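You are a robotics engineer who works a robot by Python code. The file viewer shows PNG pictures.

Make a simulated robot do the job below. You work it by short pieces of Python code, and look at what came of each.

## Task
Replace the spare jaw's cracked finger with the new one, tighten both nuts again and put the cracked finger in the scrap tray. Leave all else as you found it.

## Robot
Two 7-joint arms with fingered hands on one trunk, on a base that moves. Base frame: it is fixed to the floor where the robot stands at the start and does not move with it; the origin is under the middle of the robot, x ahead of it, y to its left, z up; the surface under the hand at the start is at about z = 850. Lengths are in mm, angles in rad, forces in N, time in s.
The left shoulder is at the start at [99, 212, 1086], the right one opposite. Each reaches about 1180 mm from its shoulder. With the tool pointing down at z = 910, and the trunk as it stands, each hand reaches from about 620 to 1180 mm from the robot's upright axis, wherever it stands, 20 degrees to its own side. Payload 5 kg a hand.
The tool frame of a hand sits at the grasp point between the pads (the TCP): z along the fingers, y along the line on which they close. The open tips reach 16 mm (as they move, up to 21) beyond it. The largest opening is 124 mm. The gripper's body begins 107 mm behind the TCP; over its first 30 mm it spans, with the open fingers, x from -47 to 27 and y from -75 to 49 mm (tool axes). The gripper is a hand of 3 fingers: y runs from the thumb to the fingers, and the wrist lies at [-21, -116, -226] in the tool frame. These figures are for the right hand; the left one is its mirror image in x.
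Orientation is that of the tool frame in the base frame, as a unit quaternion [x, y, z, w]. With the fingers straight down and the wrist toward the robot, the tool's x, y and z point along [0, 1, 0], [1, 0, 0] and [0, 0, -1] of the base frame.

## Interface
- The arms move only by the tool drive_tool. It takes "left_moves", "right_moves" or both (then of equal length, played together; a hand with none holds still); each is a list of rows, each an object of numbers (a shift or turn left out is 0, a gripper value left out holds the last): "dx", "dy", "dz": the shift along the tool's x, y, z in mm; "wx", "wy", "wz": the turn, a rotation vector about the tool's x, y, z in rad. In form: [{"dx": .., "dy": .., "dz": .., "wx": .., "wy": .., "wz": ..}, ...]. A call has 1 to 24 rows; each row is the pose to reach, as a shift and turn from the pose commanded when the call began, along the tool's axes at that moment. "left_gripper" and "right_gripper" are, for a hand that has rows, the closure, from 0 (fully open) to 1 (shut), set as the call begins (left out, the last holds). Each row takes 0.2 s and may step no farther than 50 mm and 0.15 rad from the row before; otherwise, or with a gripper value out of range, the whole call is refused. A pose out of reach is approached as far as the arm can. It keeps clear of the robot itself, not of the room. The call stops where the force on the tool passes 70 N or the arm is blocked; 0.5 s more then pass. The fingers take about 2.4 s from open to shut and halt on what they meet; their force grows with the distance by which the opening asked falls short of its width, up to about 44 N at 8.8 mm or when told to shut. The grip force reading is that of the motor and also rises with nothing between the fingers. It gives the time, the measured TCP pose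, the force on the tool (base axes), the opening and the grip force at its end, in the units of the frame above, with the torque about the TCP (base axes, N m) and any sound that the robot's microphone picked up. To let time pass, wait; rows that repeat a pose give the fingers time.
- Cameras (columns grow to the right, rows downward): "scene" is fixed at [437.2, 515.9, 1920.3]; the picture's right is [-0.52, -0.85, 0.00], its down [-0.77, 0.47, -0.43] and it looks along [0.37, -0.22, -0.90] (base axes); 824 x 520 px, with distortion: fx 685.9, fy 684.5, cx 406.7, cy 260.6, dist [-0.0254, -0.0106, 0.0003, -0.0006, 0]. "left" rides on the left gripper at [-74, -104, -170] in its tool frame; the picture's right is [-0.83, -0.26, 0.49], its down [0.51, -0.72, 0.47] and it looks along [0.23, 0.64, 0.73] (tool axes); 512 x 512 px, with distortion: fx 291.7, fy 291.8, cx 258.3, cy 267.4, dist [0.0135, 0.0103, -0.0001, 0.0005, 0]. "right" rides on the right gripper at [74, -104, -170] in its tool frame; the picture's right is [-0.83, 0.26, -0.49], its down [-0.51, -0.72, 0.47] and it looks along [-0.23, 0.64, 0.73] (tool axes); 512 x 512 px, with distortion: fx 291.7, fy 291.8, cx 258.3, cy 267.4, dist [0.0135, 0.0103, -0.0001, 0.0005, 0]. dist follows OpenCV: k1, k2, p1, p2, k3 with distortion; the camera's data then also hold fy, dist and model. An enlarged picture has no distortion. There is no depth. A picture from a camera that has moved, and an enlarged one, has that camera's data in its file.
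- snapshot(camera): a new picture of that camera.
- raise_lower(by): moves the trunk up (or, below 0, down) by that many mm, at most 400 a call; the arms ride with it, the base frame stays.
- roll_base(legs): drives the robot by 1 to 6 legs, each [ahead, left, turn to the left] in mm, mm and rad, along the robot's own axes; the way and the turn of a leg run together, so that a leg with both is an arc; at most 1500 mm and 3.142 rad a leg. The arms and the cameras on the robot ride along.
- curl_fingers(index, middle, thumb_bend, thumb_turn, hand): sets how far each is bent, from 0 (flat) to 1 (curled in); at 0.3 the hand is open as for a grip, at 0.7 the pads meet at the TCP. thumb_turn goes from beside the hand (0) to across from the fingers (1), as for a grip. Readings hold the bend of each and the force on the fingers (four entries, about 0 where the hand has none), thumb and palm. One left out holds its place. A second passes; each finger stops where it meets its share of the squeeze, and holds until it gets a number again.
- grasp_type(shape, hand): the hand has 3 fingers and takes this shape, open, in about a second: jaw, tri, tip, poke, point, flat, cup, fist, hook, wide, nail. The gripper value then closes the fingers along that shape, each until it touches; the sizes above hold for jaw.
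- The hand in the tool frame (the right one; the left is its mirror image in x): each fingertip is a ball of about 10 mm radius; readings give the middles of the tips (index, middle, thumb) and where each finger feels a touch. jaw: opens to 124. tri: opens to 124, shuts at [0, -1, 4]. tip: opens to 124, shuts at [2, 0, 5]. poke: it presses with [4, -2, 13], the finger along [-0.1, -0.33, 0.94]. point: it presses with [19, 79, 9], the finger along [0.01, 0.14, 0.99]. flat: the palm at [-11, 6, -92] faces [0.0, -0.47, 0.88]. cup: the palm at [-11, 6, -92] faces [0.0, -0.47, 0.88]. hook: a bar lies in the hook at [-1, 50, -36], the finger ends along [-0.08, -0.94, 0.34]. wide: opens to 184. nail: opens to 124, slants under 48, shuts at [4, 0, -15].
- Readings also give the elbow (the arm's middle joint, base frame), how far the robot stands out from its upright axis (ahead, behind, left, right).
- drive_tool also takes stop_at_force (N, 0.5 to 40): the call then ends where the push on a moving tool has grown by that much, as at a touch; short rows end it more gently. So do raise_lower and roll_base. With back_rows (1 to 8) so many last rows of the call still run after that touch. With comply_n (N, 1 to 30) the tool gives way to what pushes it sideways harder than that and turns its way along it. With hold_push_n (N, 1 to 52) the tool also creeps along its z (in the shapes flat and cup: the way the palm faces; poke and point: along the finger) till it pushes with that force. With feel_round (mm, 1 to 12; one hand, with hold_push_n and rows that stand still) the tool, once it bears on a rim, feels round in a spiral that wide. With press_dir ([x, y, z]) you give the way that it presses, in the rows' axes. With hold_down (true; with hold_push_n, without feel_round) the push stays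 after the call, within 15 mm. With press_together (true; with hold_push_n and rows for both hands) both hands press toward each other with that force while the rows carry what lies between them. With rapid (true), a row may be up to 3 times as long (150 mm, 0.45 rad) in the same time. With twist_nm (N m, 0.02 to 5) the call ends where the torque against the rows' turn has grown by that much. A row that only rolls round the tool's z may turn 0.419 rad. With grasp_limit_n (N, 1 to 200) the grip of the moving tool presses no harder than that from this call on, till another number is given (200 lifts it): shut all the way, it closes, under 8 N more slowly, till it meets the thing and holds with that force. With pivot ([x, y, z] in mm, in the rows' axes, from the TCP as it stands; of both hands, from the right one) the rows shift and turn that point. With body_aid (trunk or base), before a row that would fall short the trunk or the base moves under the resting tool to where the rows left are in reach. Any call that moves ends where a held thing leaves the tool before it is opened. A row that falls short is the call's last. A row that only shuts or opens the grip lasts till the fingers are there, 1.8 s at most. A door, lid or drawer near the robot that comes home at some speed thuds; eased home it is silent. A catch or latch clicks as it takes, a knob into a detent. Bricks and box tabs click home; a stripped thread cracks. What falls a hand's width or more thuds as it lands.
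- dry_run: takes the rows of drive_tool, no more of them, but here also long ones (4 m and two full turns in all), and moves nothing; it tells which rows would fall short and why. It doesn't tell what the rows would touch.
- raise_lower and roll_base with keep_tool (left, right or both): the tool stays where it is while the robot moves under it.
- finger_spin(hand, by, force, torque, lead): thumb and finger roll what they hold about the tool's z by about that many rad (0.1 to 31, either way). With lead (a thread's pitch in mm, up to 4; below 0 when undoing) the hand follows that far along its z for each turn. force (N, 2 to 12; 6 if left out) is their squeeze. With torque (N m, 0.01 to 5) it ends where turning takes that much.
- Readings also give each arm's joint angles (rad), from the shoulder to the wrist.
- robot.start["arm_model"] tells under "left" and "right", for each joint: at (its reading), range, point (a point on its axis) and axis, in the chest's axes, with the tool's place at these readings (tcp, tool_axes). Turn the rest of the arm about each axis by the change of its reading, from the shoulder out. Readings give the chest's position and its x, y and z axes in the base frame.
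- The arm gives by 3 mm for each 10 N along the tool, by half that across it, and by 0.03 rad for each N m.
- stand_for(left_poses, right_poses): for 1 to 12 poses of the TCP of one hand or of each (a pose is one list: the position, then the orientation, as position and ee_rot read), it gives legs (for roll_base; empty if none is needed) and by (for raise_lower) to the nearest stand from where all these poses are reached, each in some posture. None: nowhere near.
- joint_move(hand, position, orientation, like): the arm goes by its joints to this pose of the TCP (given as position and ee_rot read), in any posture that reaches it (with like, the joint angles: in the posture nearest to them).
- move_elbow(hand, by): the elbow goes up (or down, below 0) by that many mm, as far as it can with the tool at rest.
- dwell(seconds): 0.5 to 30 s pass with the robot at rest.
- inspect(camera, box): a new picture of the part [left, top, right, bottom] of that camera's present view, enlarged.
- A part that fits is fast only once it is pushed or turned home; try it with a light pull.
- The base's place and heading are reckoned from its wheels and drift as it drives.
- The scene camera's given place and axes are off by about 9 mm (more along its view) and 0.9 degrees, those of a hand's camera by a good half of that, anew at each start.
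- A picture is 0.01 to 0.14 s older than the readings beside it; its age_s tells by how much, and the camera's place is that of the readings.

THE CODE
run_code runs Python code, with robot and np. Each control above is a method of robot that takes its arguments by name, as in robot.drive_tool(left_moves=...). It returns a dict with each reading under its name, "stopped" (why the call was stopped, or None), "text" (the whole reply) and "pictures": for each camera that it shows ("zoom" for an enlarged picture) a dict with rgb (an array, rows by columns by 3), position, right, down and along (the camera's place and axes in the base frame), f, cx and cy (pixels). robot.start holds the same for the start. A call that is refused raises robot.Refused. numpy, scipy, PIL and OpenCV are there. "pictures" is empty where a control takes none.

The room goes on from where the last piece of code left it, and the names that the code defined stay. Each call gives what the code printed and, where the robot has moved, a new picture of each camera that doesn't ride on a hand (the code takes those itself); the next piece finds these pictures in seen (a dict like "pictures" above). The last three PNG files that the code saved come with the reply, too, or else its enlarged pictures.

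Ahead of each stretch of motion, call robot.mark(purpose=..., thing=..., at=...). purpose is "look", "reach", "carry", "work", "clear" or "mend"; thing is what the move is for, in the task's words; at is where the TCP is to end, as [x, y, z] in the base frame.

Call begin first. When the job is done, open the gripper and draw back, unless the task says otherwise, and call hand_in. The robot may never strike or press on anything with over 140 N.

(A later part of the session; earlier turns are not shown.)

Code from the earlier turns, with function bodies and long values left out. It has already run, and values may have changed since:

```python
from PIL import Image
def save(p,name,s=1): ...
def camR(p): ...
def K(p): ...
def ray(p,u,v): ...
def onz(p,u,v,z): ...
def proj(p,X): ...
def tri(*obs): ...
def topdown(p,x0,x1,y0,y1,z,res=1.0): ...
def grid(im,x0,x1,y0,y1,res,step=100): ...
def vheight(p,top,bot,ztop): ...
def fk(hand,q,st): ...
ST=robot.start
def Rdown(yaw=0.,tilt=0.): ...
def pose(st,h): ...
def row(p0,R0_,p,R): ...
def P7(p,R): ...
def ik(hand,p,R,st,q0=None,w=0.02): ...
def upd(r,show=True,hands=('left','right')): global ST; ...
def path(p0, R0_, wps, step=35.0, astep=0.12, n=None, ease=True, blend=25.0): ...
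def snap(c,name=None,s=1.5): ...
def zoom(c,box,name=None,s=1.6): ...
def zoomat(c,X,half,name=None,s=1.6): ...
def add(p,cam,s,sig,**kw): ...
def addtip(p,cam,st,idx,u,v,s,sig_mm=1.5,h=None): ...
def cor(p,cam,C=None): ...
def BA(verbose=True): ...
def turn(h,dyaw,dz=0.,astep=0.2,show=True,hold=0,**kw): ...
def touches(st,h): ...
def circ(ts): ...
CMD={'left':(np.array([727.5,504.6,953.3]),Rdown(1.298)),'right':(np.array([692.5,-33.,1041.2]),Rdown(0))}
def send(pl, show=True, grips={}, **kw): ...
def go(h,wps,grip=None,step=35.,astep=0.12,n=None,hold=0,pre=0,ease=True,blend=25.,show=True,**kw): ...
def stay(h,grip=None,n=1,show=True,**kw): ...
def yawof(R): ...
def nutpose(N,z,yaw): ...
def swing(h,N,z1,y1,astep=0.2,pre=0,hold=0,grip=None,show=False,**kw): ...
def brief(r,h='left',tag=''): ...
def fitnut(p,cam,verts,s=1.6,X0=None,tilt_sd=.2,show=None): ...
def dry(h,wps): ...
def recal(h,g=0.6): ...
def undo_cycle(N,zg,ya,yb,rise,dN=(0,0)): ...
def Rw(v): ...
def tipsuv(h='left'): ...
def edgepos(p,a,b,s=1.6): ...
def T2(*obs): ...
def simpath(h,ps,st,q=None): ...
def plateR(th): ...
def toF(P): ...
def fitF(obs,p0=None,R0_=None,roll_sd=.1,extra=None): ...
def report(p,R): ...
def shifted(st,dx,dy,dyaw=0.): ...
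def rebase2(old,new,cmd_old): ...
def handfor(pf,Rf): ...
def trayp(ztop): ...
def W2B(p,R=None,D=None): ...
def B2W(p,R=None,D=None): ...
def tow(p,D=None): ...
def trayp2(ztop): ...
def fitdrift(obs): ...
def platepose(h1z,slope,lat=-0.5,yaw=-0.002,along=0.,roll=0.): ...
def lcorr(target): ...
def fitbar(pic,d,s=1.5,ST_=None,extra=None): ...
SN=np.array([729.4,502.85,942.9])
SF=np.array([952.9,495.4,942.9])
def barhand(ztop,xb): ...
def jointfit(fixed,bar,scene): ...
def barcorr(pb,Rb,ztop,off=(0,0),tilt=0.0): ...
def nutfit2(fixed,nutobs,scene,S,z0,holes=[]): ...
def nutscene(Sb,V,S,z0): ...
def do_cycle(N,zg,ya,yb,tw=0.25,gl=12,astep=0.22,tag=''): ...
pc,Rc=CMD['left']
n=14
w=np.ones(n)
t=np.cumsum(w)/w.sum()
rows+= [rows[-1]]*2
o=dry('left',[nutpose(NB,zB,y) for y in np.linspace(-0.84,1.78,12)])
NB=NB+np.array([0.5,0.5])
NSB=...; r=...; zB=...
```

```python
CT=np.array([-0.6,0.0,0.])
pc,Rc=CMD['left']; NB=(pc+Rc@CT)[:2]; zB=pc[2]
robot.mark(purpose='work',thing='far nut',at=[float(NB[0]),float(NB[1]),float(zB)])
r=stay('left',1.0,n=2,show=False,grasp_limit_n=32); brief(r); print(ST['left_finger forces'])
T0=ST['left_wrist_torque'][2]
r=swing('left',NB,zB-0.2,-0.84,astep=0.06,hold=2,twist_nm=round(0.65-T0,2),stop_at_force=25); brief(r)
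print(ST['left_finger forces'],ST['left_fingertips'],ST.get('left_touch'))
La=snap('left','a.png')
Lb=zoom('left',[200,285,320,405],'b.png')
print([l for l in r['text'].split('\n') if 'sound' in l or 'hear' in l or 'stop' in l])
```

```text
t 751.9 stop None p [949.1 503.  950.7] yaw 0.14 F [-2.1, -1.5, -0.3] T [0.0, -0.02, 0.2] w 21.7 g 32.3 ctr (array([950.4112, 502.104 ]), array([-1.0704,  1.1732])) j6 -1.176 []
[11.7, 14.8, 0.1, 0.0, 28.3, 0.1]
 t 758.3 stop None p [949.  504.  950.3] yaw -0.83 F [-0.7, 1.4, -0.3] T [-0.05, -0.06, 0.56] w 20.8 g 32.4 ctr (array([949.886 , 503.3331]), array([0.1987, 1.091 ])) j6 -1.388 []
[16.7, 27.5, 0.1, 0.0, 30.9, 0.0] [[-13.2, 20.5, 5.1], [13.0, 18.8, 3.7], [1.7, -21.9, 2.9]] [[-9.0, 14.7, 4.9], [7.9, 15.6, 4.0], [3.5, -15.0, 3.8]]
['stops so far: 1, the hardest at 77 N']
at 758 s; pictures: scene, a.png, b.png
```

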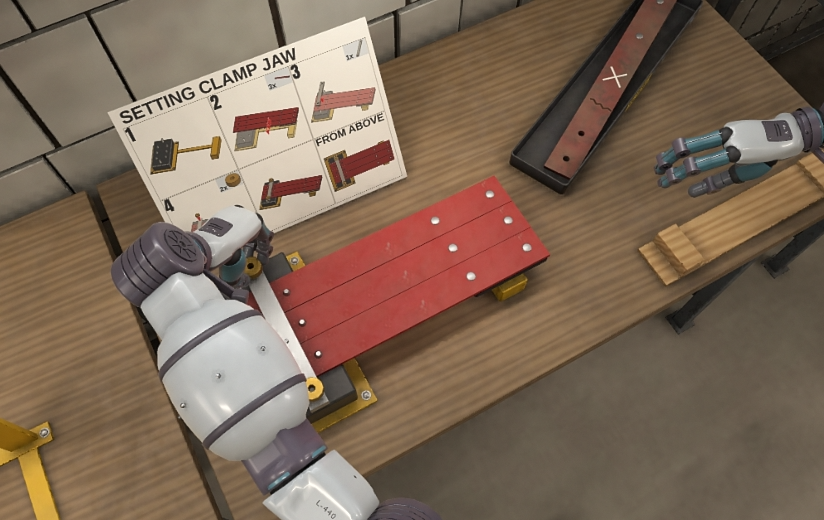

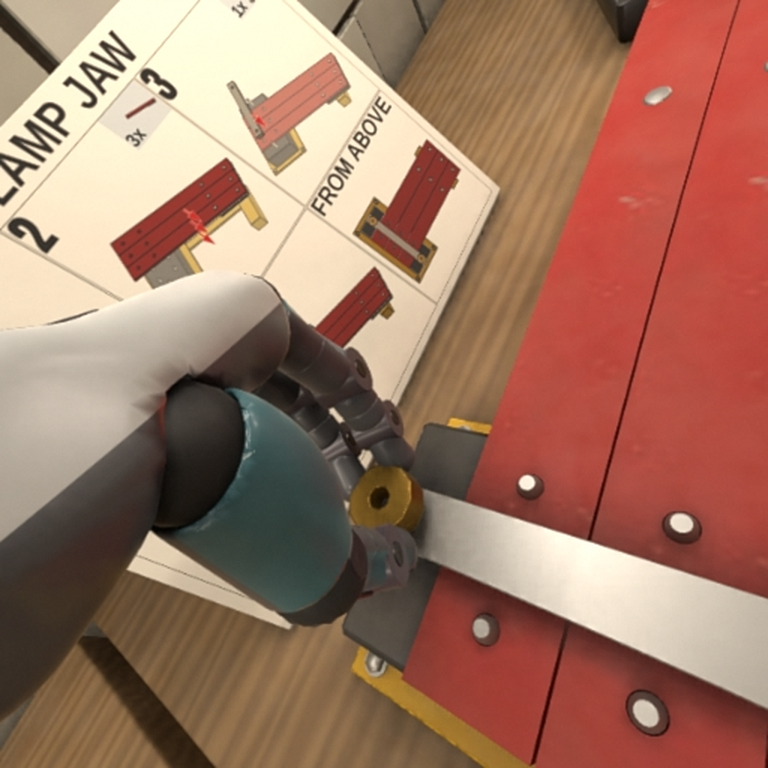

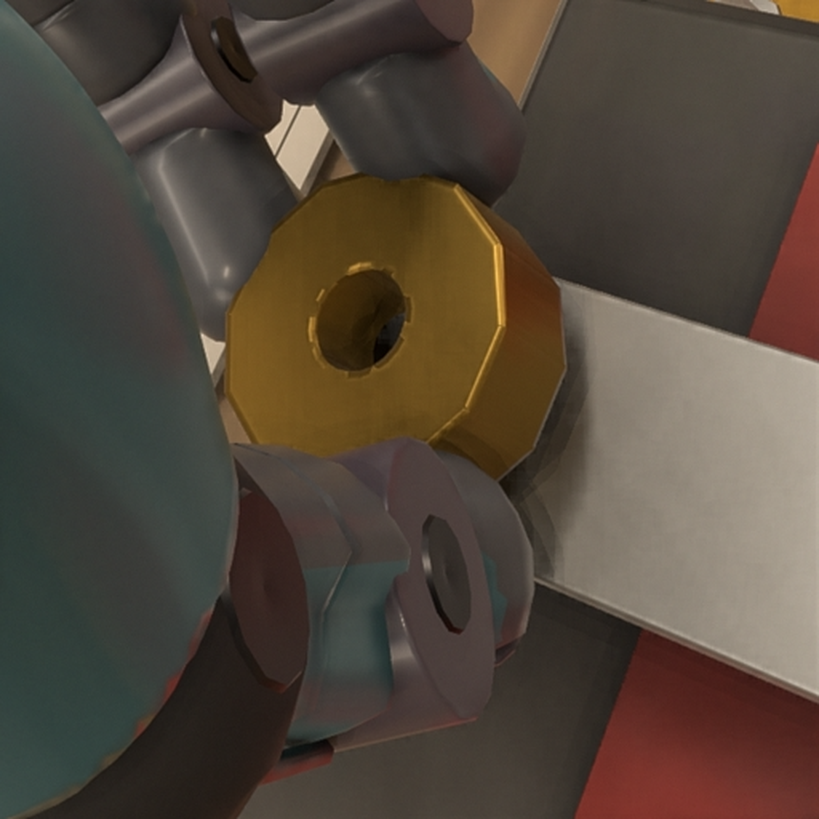

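```python
pc,Rc=CMD['left']
CT=np.array([0.3,-0.3,0.])
NA=np.array([726.6,509.0])
pN,RN_=nutpose(NA,984,1.3)
robot.mark(purpose='clear',thing='far nut',at=[float(v) for v in pc+np.array([0,0,36])])
r=send({'left':[(pc+np.array([0,0,z]),Rc) for z in (0,0,0,2,10,22,32)]},grips={'left':0.58},show=False,grasp_limit_n=12)
brief(r)
robot.mark(purpose='reach',thing='near nut',at=[float(v) for v in nutpose(NA,951,1.3)[0]])
wps=[(np.array([(pc[0]+pN[0])/2,pc[1]+3,996]),Rdown(0.23)),(pN,RN_)]
print(dry('left',wps))
r=go('left',wps,astep=0.125,blend=60,show=False)
brief(r); print(CMD['left'][0])
La=snap('left','a.png')
Lb=zoomat('left',np.r_[NA,953.5],60,'b.png')
Sb=zoom('scene',[205,235,305,298],'c.png')
```

```text
t 761.4 stop None p [950.6 504.9 983.2] yaw -0.84 F [-0.4, 0.1, -0.9] T [-0.03, -0.03, -0.04] w 52.8 g 0.1 ctr None j6 -1.428 []
every row is in reach
left fingertips at the last pose, as now bent (base frame): [[749.0, 541.0, 979.0], [725.0, 548.0, 979.0], [717.0, 474.0, 981.0]]
 t 765.9 stop None p [727.1 511.3 985.2] yaw 1.29 F [0.1, -0.2, 0.0] T [0.02, 0.01, -0.04] w 53.0 g 0.0 ctr None j6 -1.984 []
[726.9693 509.2088 984.    ]
at 766 s; pictures: scene, a.png, b.png, c.png
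```

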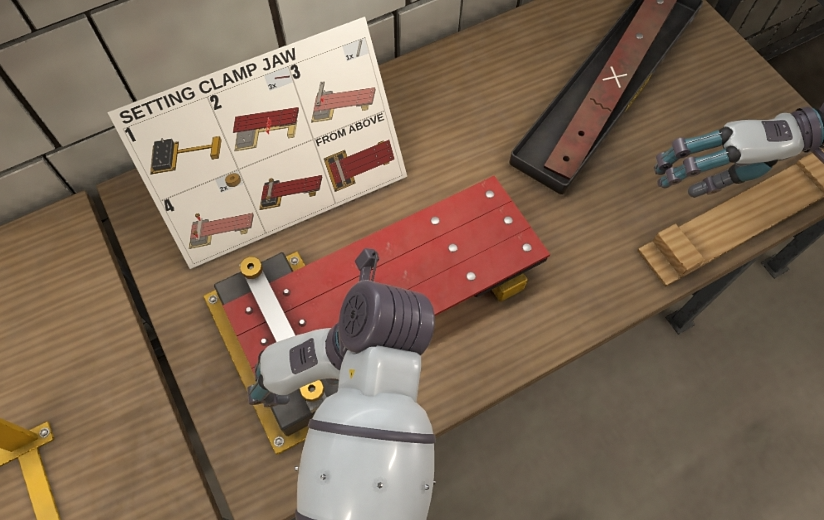

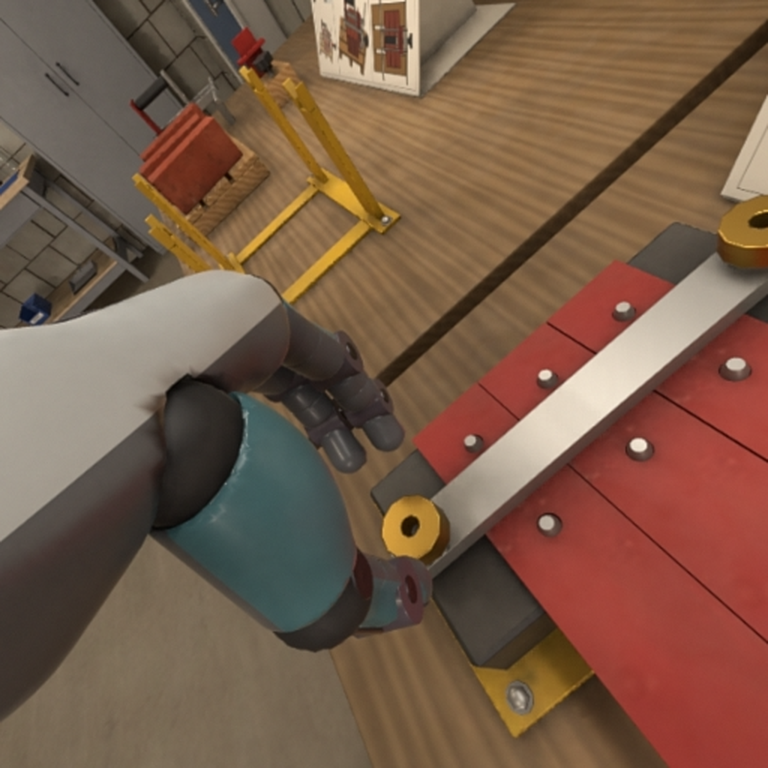

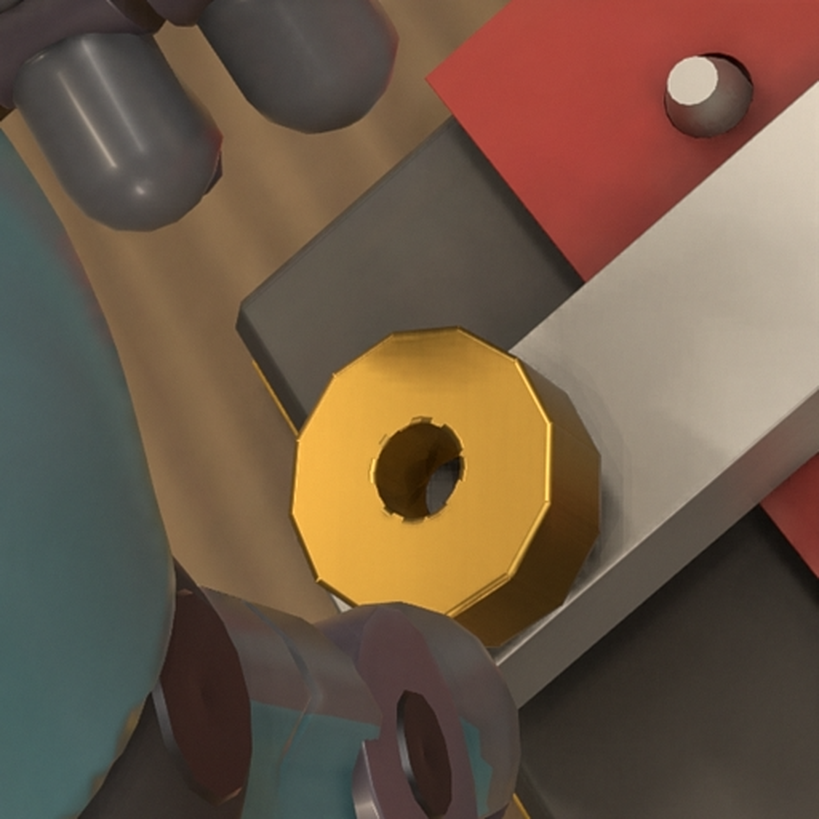

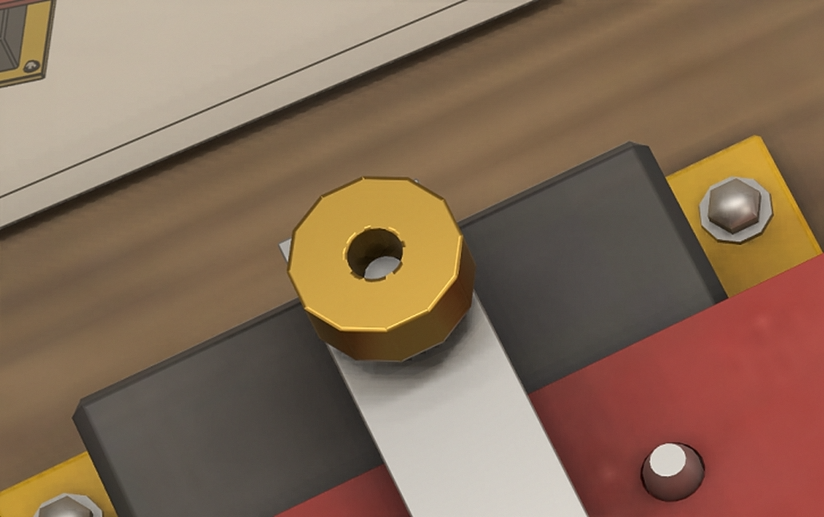

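```python
VF1=[(365,178),(411,180),(447,201),(462,239),(458,276),(431,310),(387,330),(341,329),(304,306),(289,272),(294,234),(322,197)]
nutscene(Sb,VF1,SF,953.5); SbF1=Sb
V=[(391,335),(458,328),(517,359),(549,423),(548,501),(511,575),(317,581),(293,516),(298,440),(334,375)]
qb=cor(Lb,'left'); c=onz(qb,417.5/1.6,470/1.6,953.7)
PV=np.array([onz(qb,u/1.6,v/1.6,953.7) for u,v in V]); ph=np.mod(np.arctan2(*(PV-c)[:,[1,0]].T),np.pi/6); print(c,np.linalg.norm(PV-c,axis=1).mean(),ph)
pm,_=pose(ST,'left'); OFF=CMD['left'][0]-pm; print(OFF,c[:2]+OFF[:2])
NA=c[:2]+OFF[:2]
assert np.linalg.norm(NA-[726.6,509])<5
zA=950.3
pN,RN_=nutpose(NA,zA,1.3)
robot.mark(purpose='reach',thing='near nut',at=[float(v) for v in pN])
r=go('left',[(pN+np.array([0,0,18]),RN_),(pN,RN_)],grip=0.62,n=5,blend=8,show=False); brief(r)
r=stay('left',1.0,n=1,show=False,grasp_limit_n=32); brief(r); print(ST['left_finger forces'],ST['left_fingertips'])
Lb0=zoom('left',[200,285,320,405],'a.png')
```

```text
centre [952.3142 495.5687] phase 0.213 r 16.67 z if coaxial 952.38 side [0.01 0.14] rms 2.01
[725.841  508.9683 953.7   ] 16.607522801675156 [0.1202 0.1126 0.1066 0.1078 0.1137 0.1138 0.1009 0.1182 0.1029 0.108 ]
[-0.1307 -2.0912 -1.2   ] [725.7103 506.8772]
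 t 767.2 stop None p [726.6 508.5 948.8] yaw 1.29 F [0.1, 0.6, 0.3] T [-0.01, -0.03, 0.02] w 48.6 g 0.0 ctr None j6 -1.939 []
 t 769.3 stop None p [725.9 508.3 949.4] yaw 1.29 F [0.6, -1.8, 0.2] T [-0.01, 0.0, -0.03] w 23.3 g 31.6 ctr (array([726.7617, 508.2695]), array([-0.8363,  0.2097])) j6 -1.941 []
[13.9, 12.9, 0.1, 0.0, 28.5, 0.0] [[-11.7, 18.3, 3.5], [12.9, 18.9, 4.0], [0.3, -22.7, 3.0]]
at 769 s; pictures: scene, a.png
```

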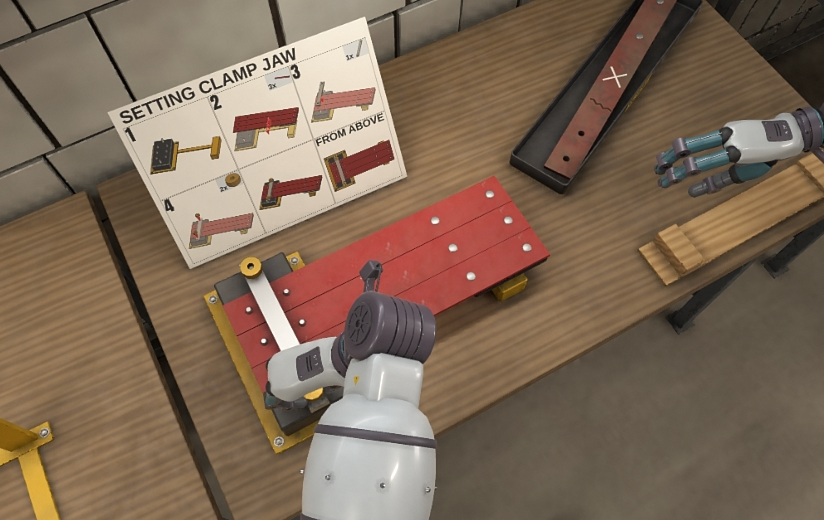

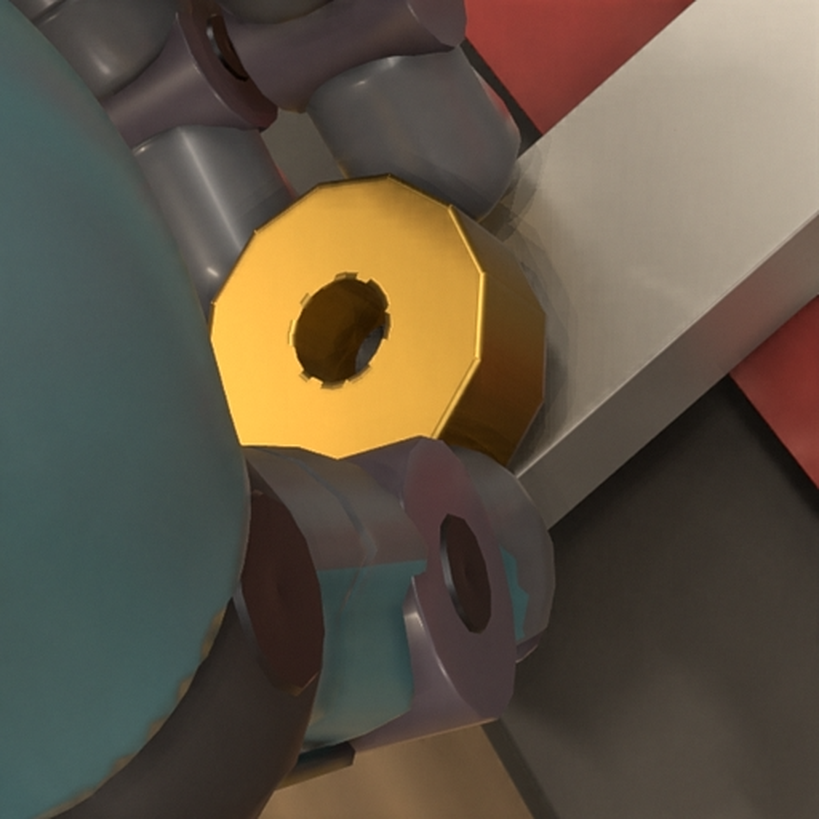

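```python
robot.mark(purpose='work',thing='near nut',at=[float(NA[0]),float(NA[1]),zA-0.4])
CT=np.array([0.5,-0.3,0.]); pc,Rc=CMD['left']; NA=(pc+Rc@CT)[:2]
r=swing('left',NA,zA-0.45,-0.75,astep=0.1,hold=2,twist_nm=0.6,stop_at_force=25); brief(r)
print(ST['left_finger forces'],ST['left_fingertips'],ST.get('left_touch'))
La=snap('left','a.png')
Lb=zoom('left',[200,285,320,405],'b.png')
Sb=zoom('scene',[205,235,305,298],'c.png')
print([l for l in r['text'].split('\n') if 'sound' in l or 'hear' in l or 'stop' in l])
```

```text
t 776.5 stop stopped in row 23 (left hand): the torque grew by the amount asked; the commanded pose is now the measured one p [725.4 508.4 949.4] yaw -0.72 F [-1.2, 0.2, 0.4] T [0.01, 0.0, 0.54] w 21.6 g 32.2 ctr (array([725.2423, 508.2998]), array([-0.1793, -0.0526])) j6 -1.129 []
[14.3, 25.5, 0.0, 0.1, 30.9, 0.1] [[-11.7, 18.3, 3.5], [13.1, 17.5, 3.3], [1.1, -22.9, 3.1]] [[-8.7, 14.1, 4.4], [8.0, 14.3, 3.7], [2.2, -16.4, 2.7]]
['stops so far: 1, the hardest at 77 N', 'stopped in row 23 (left hand): the torque grew by the amount asked; the commanded pose is now the measured one']
at 777 s; pictures: scene, a.png, b.png, c.png
```

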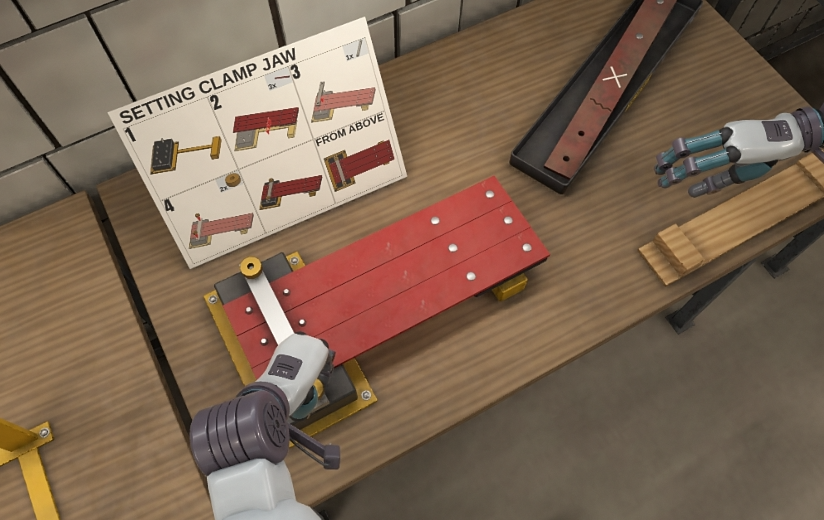

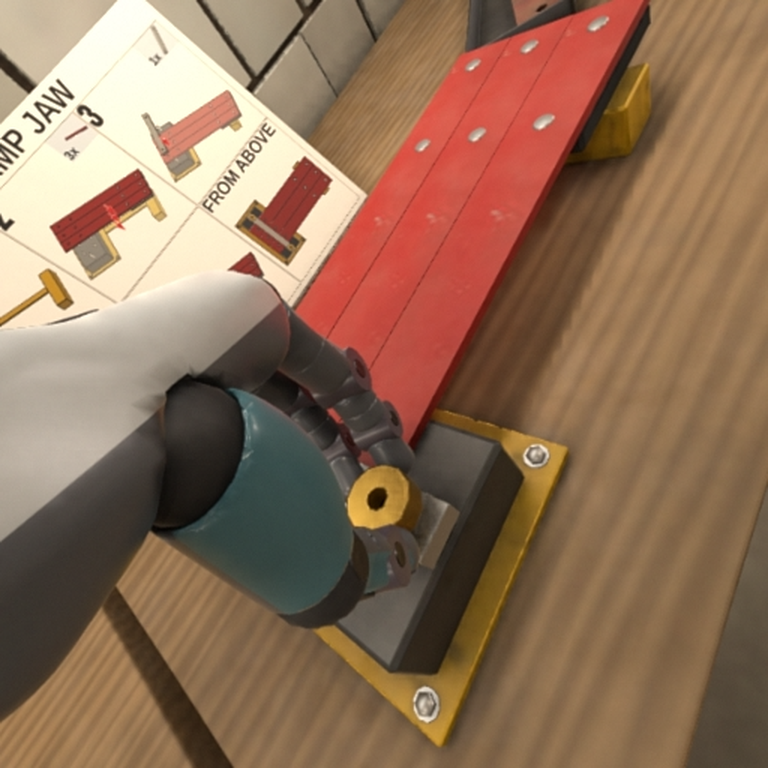

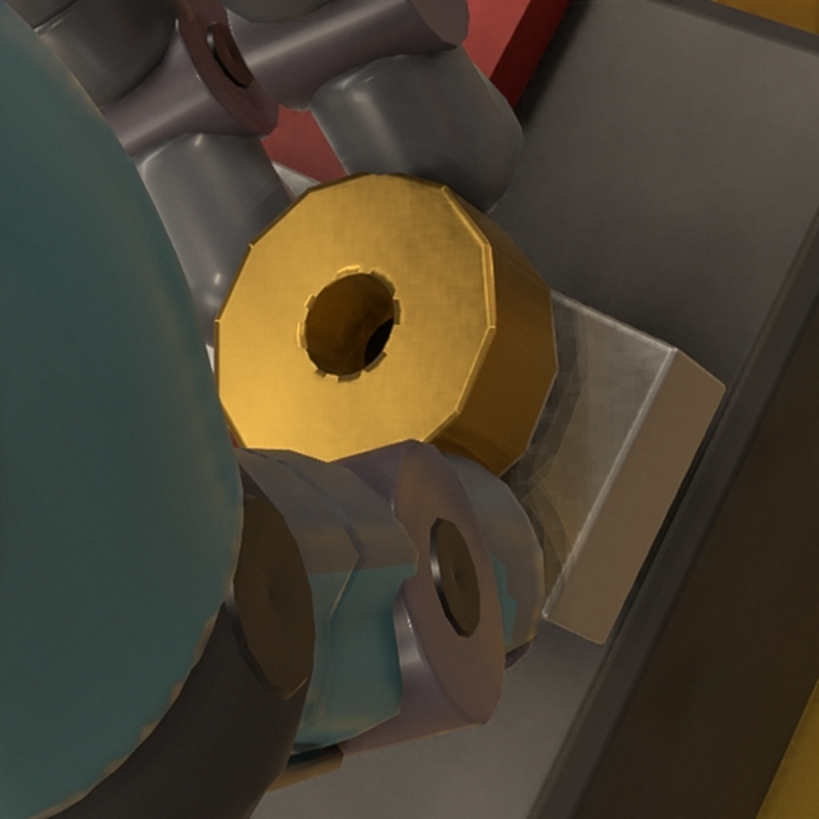

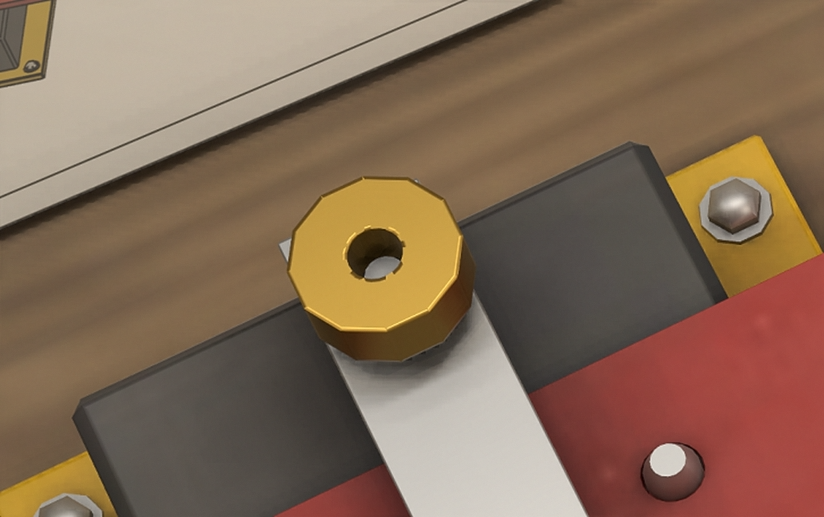

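```python
pc,Rc=CMD['left']
pE=np.array([630,400,1050.]); RE=Rdown(-0.2)
print(dry('left',[(pc+np.array([0,0,40]),Rc),(pE,RE)]))
robot.mark(purpose='clear',thing='near nut',at=[float(v) for v in pE])
r=send({'left':[(pc+np.array([0,0,z]),Rc) for z in (0,0,0,2,10,22,34)]},grips={'left':0.58},show=False,grasp_limit_n=12)
brief(r)
r=go('left',[(pc+np.array([-25,-25,75]),Rdown(-0.6)),(pE,RE)],grip=0.0,step=28,show=False)
brief(r); brief(r,'right')
Sa=zoom('scene',[190,235,400,460],'a.png')
Sb=zoom('scene',[490,0,824,300],'b.png')
Sc=zoom('scene',[263,360,363,423],'c.png')
```

```text
every row is in reach
left fingertips at the last pose, as now bent (base frame): [[645.0, 385.0, 1046.0], [649.0, 410.0, 1046.0], [606.0, 407.0, 1047.0]]
 t 779.8 stop None p [724.4 508.9 982.6] yaw -0.73 F [1.5, 0.1, 0.1] T [0.02, 0.02, -0.01] w 51.0 g 0.1 ctr None j6 -1.199 []
 t 781.8 stop None p [ 630.2  401.2 1050.2] yaw -0.21 F [-0.4, 0.6, -0.1] T [0.04, -0.01, -0.04] w 116.1 g 0.0 ctr None j6 -1.286 []
 t 781.8 stop None p [ 704.4 -130.9 1026.9] yaw 1.18 F [0.3, -0.7, 0.1] T [0.0, 0.0, -0.01] w 67.9 g 0.0 ctr None j6 -0.449 []
at 784 s; pictures: scene, a.png, b.png, c.png
```

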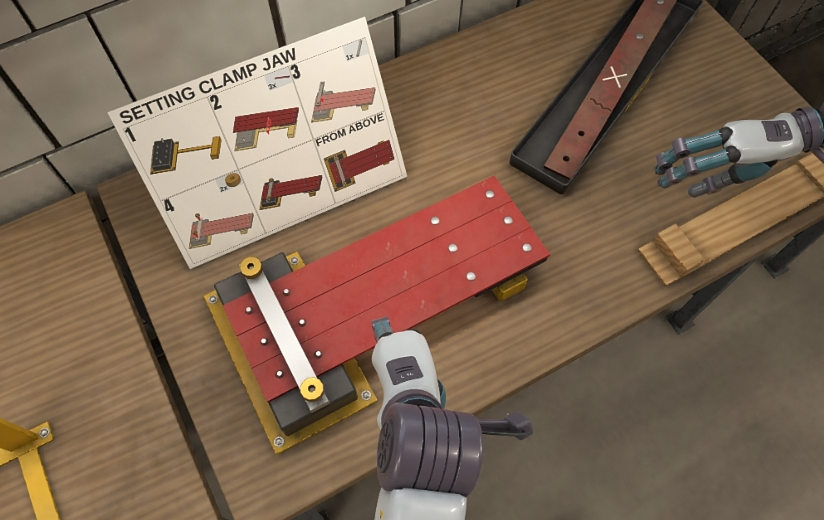

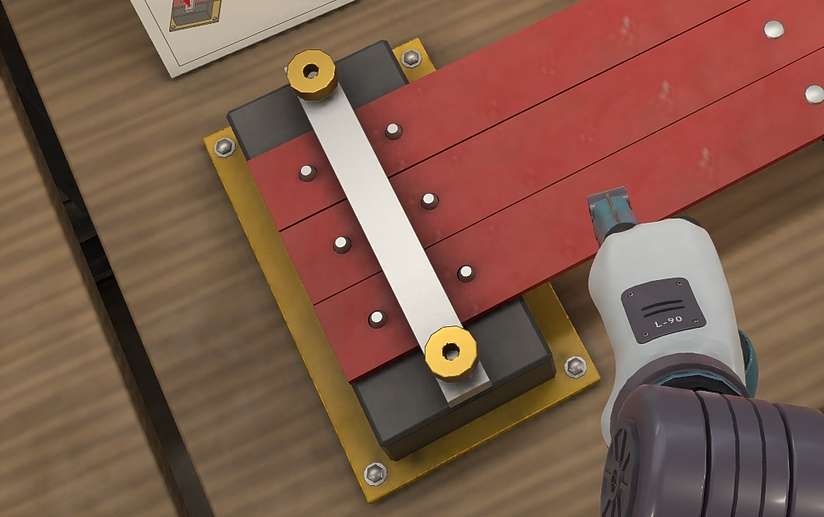

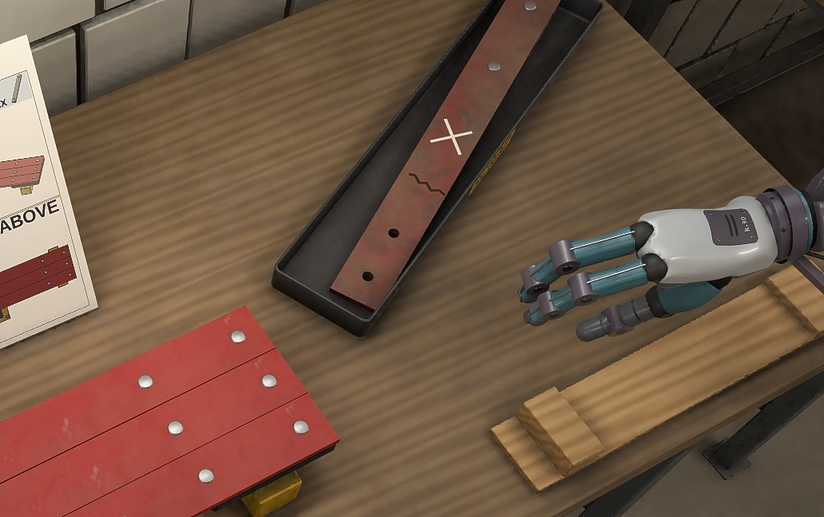

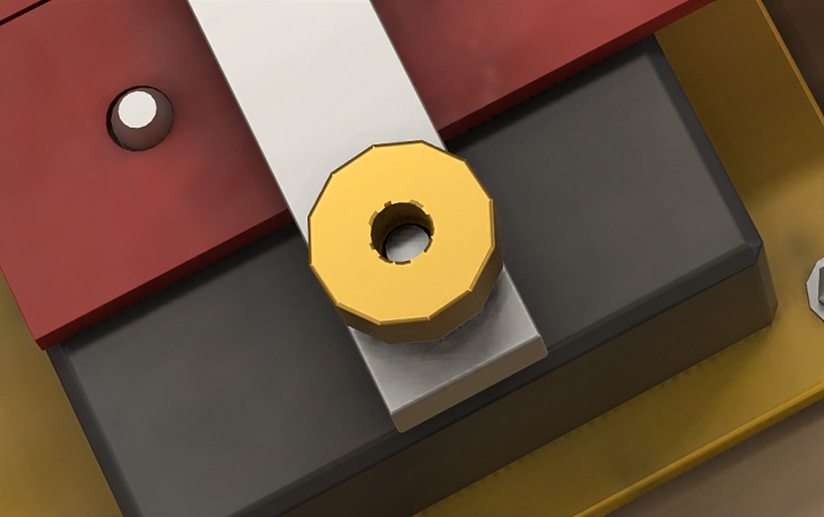

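```python
S1_=robot.snapshot(camera='scene')['pictures']['scene']
a=robot.start['pictures']['scene']['rgb'].astype(float); b=S1_['rgb'].astype(float)
Image.fromarray(np.vstack([a,b]).astype(np.uint8)).save('a.png')
Lz=snap('left','b.png'); Rz=snap('right','c.png')
nutscene(Sc,[(374,147),(421,142),(464,162),(492,201),(494,247),(471,290),(429,319),(380,324),(337,304),(311,263),(309,217),(332,174)],SN,953.5)
```

```text
centre [729.0747 503.3502] phase 0.346 r 16.63 z if coaxial 952.33 side [0.03 0.48] rms 0.98
at 788 s; pictures: a.png, b.png, c.png
```

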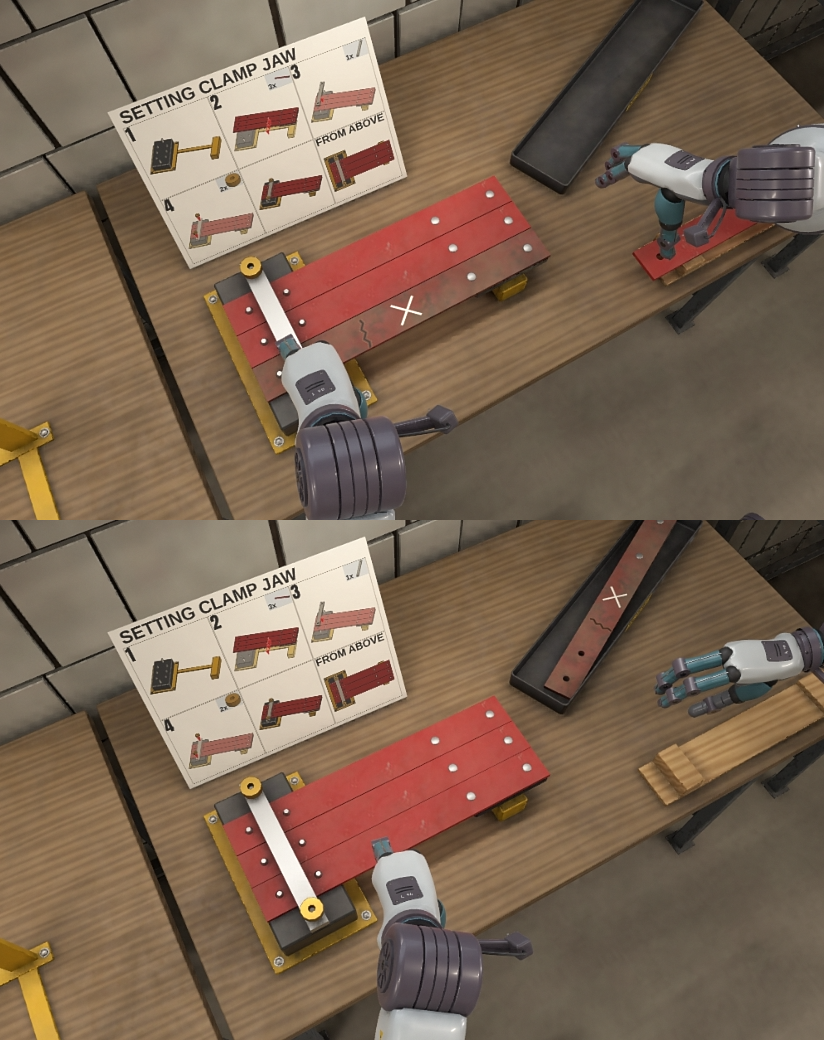

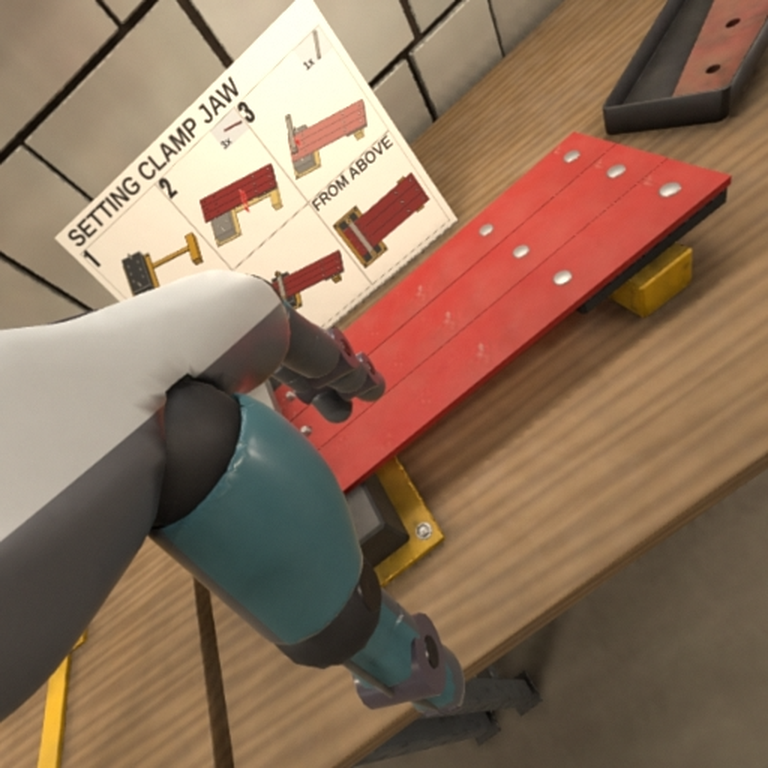

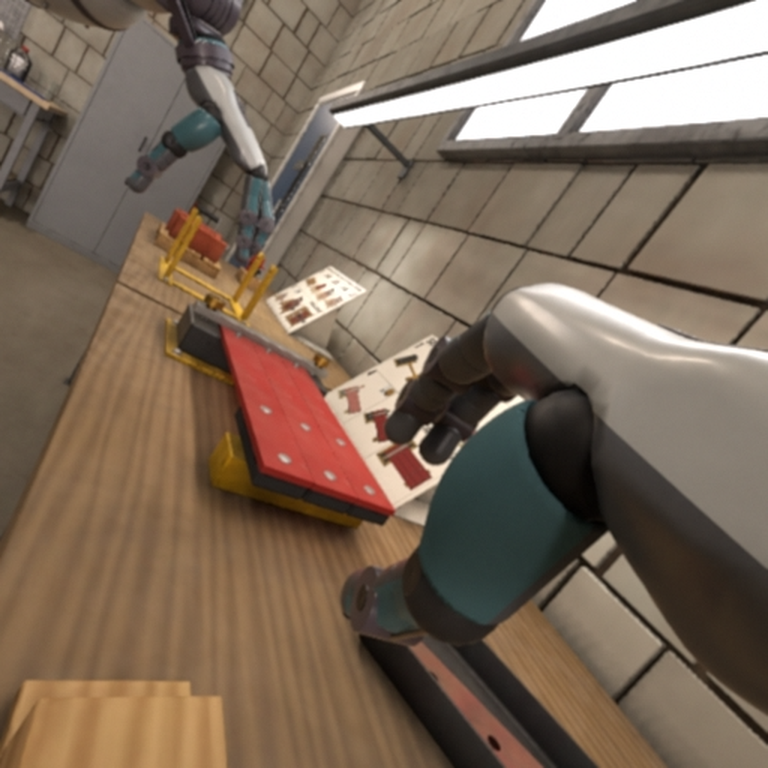

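Request:
hand_in()

```text
Handed in.
```

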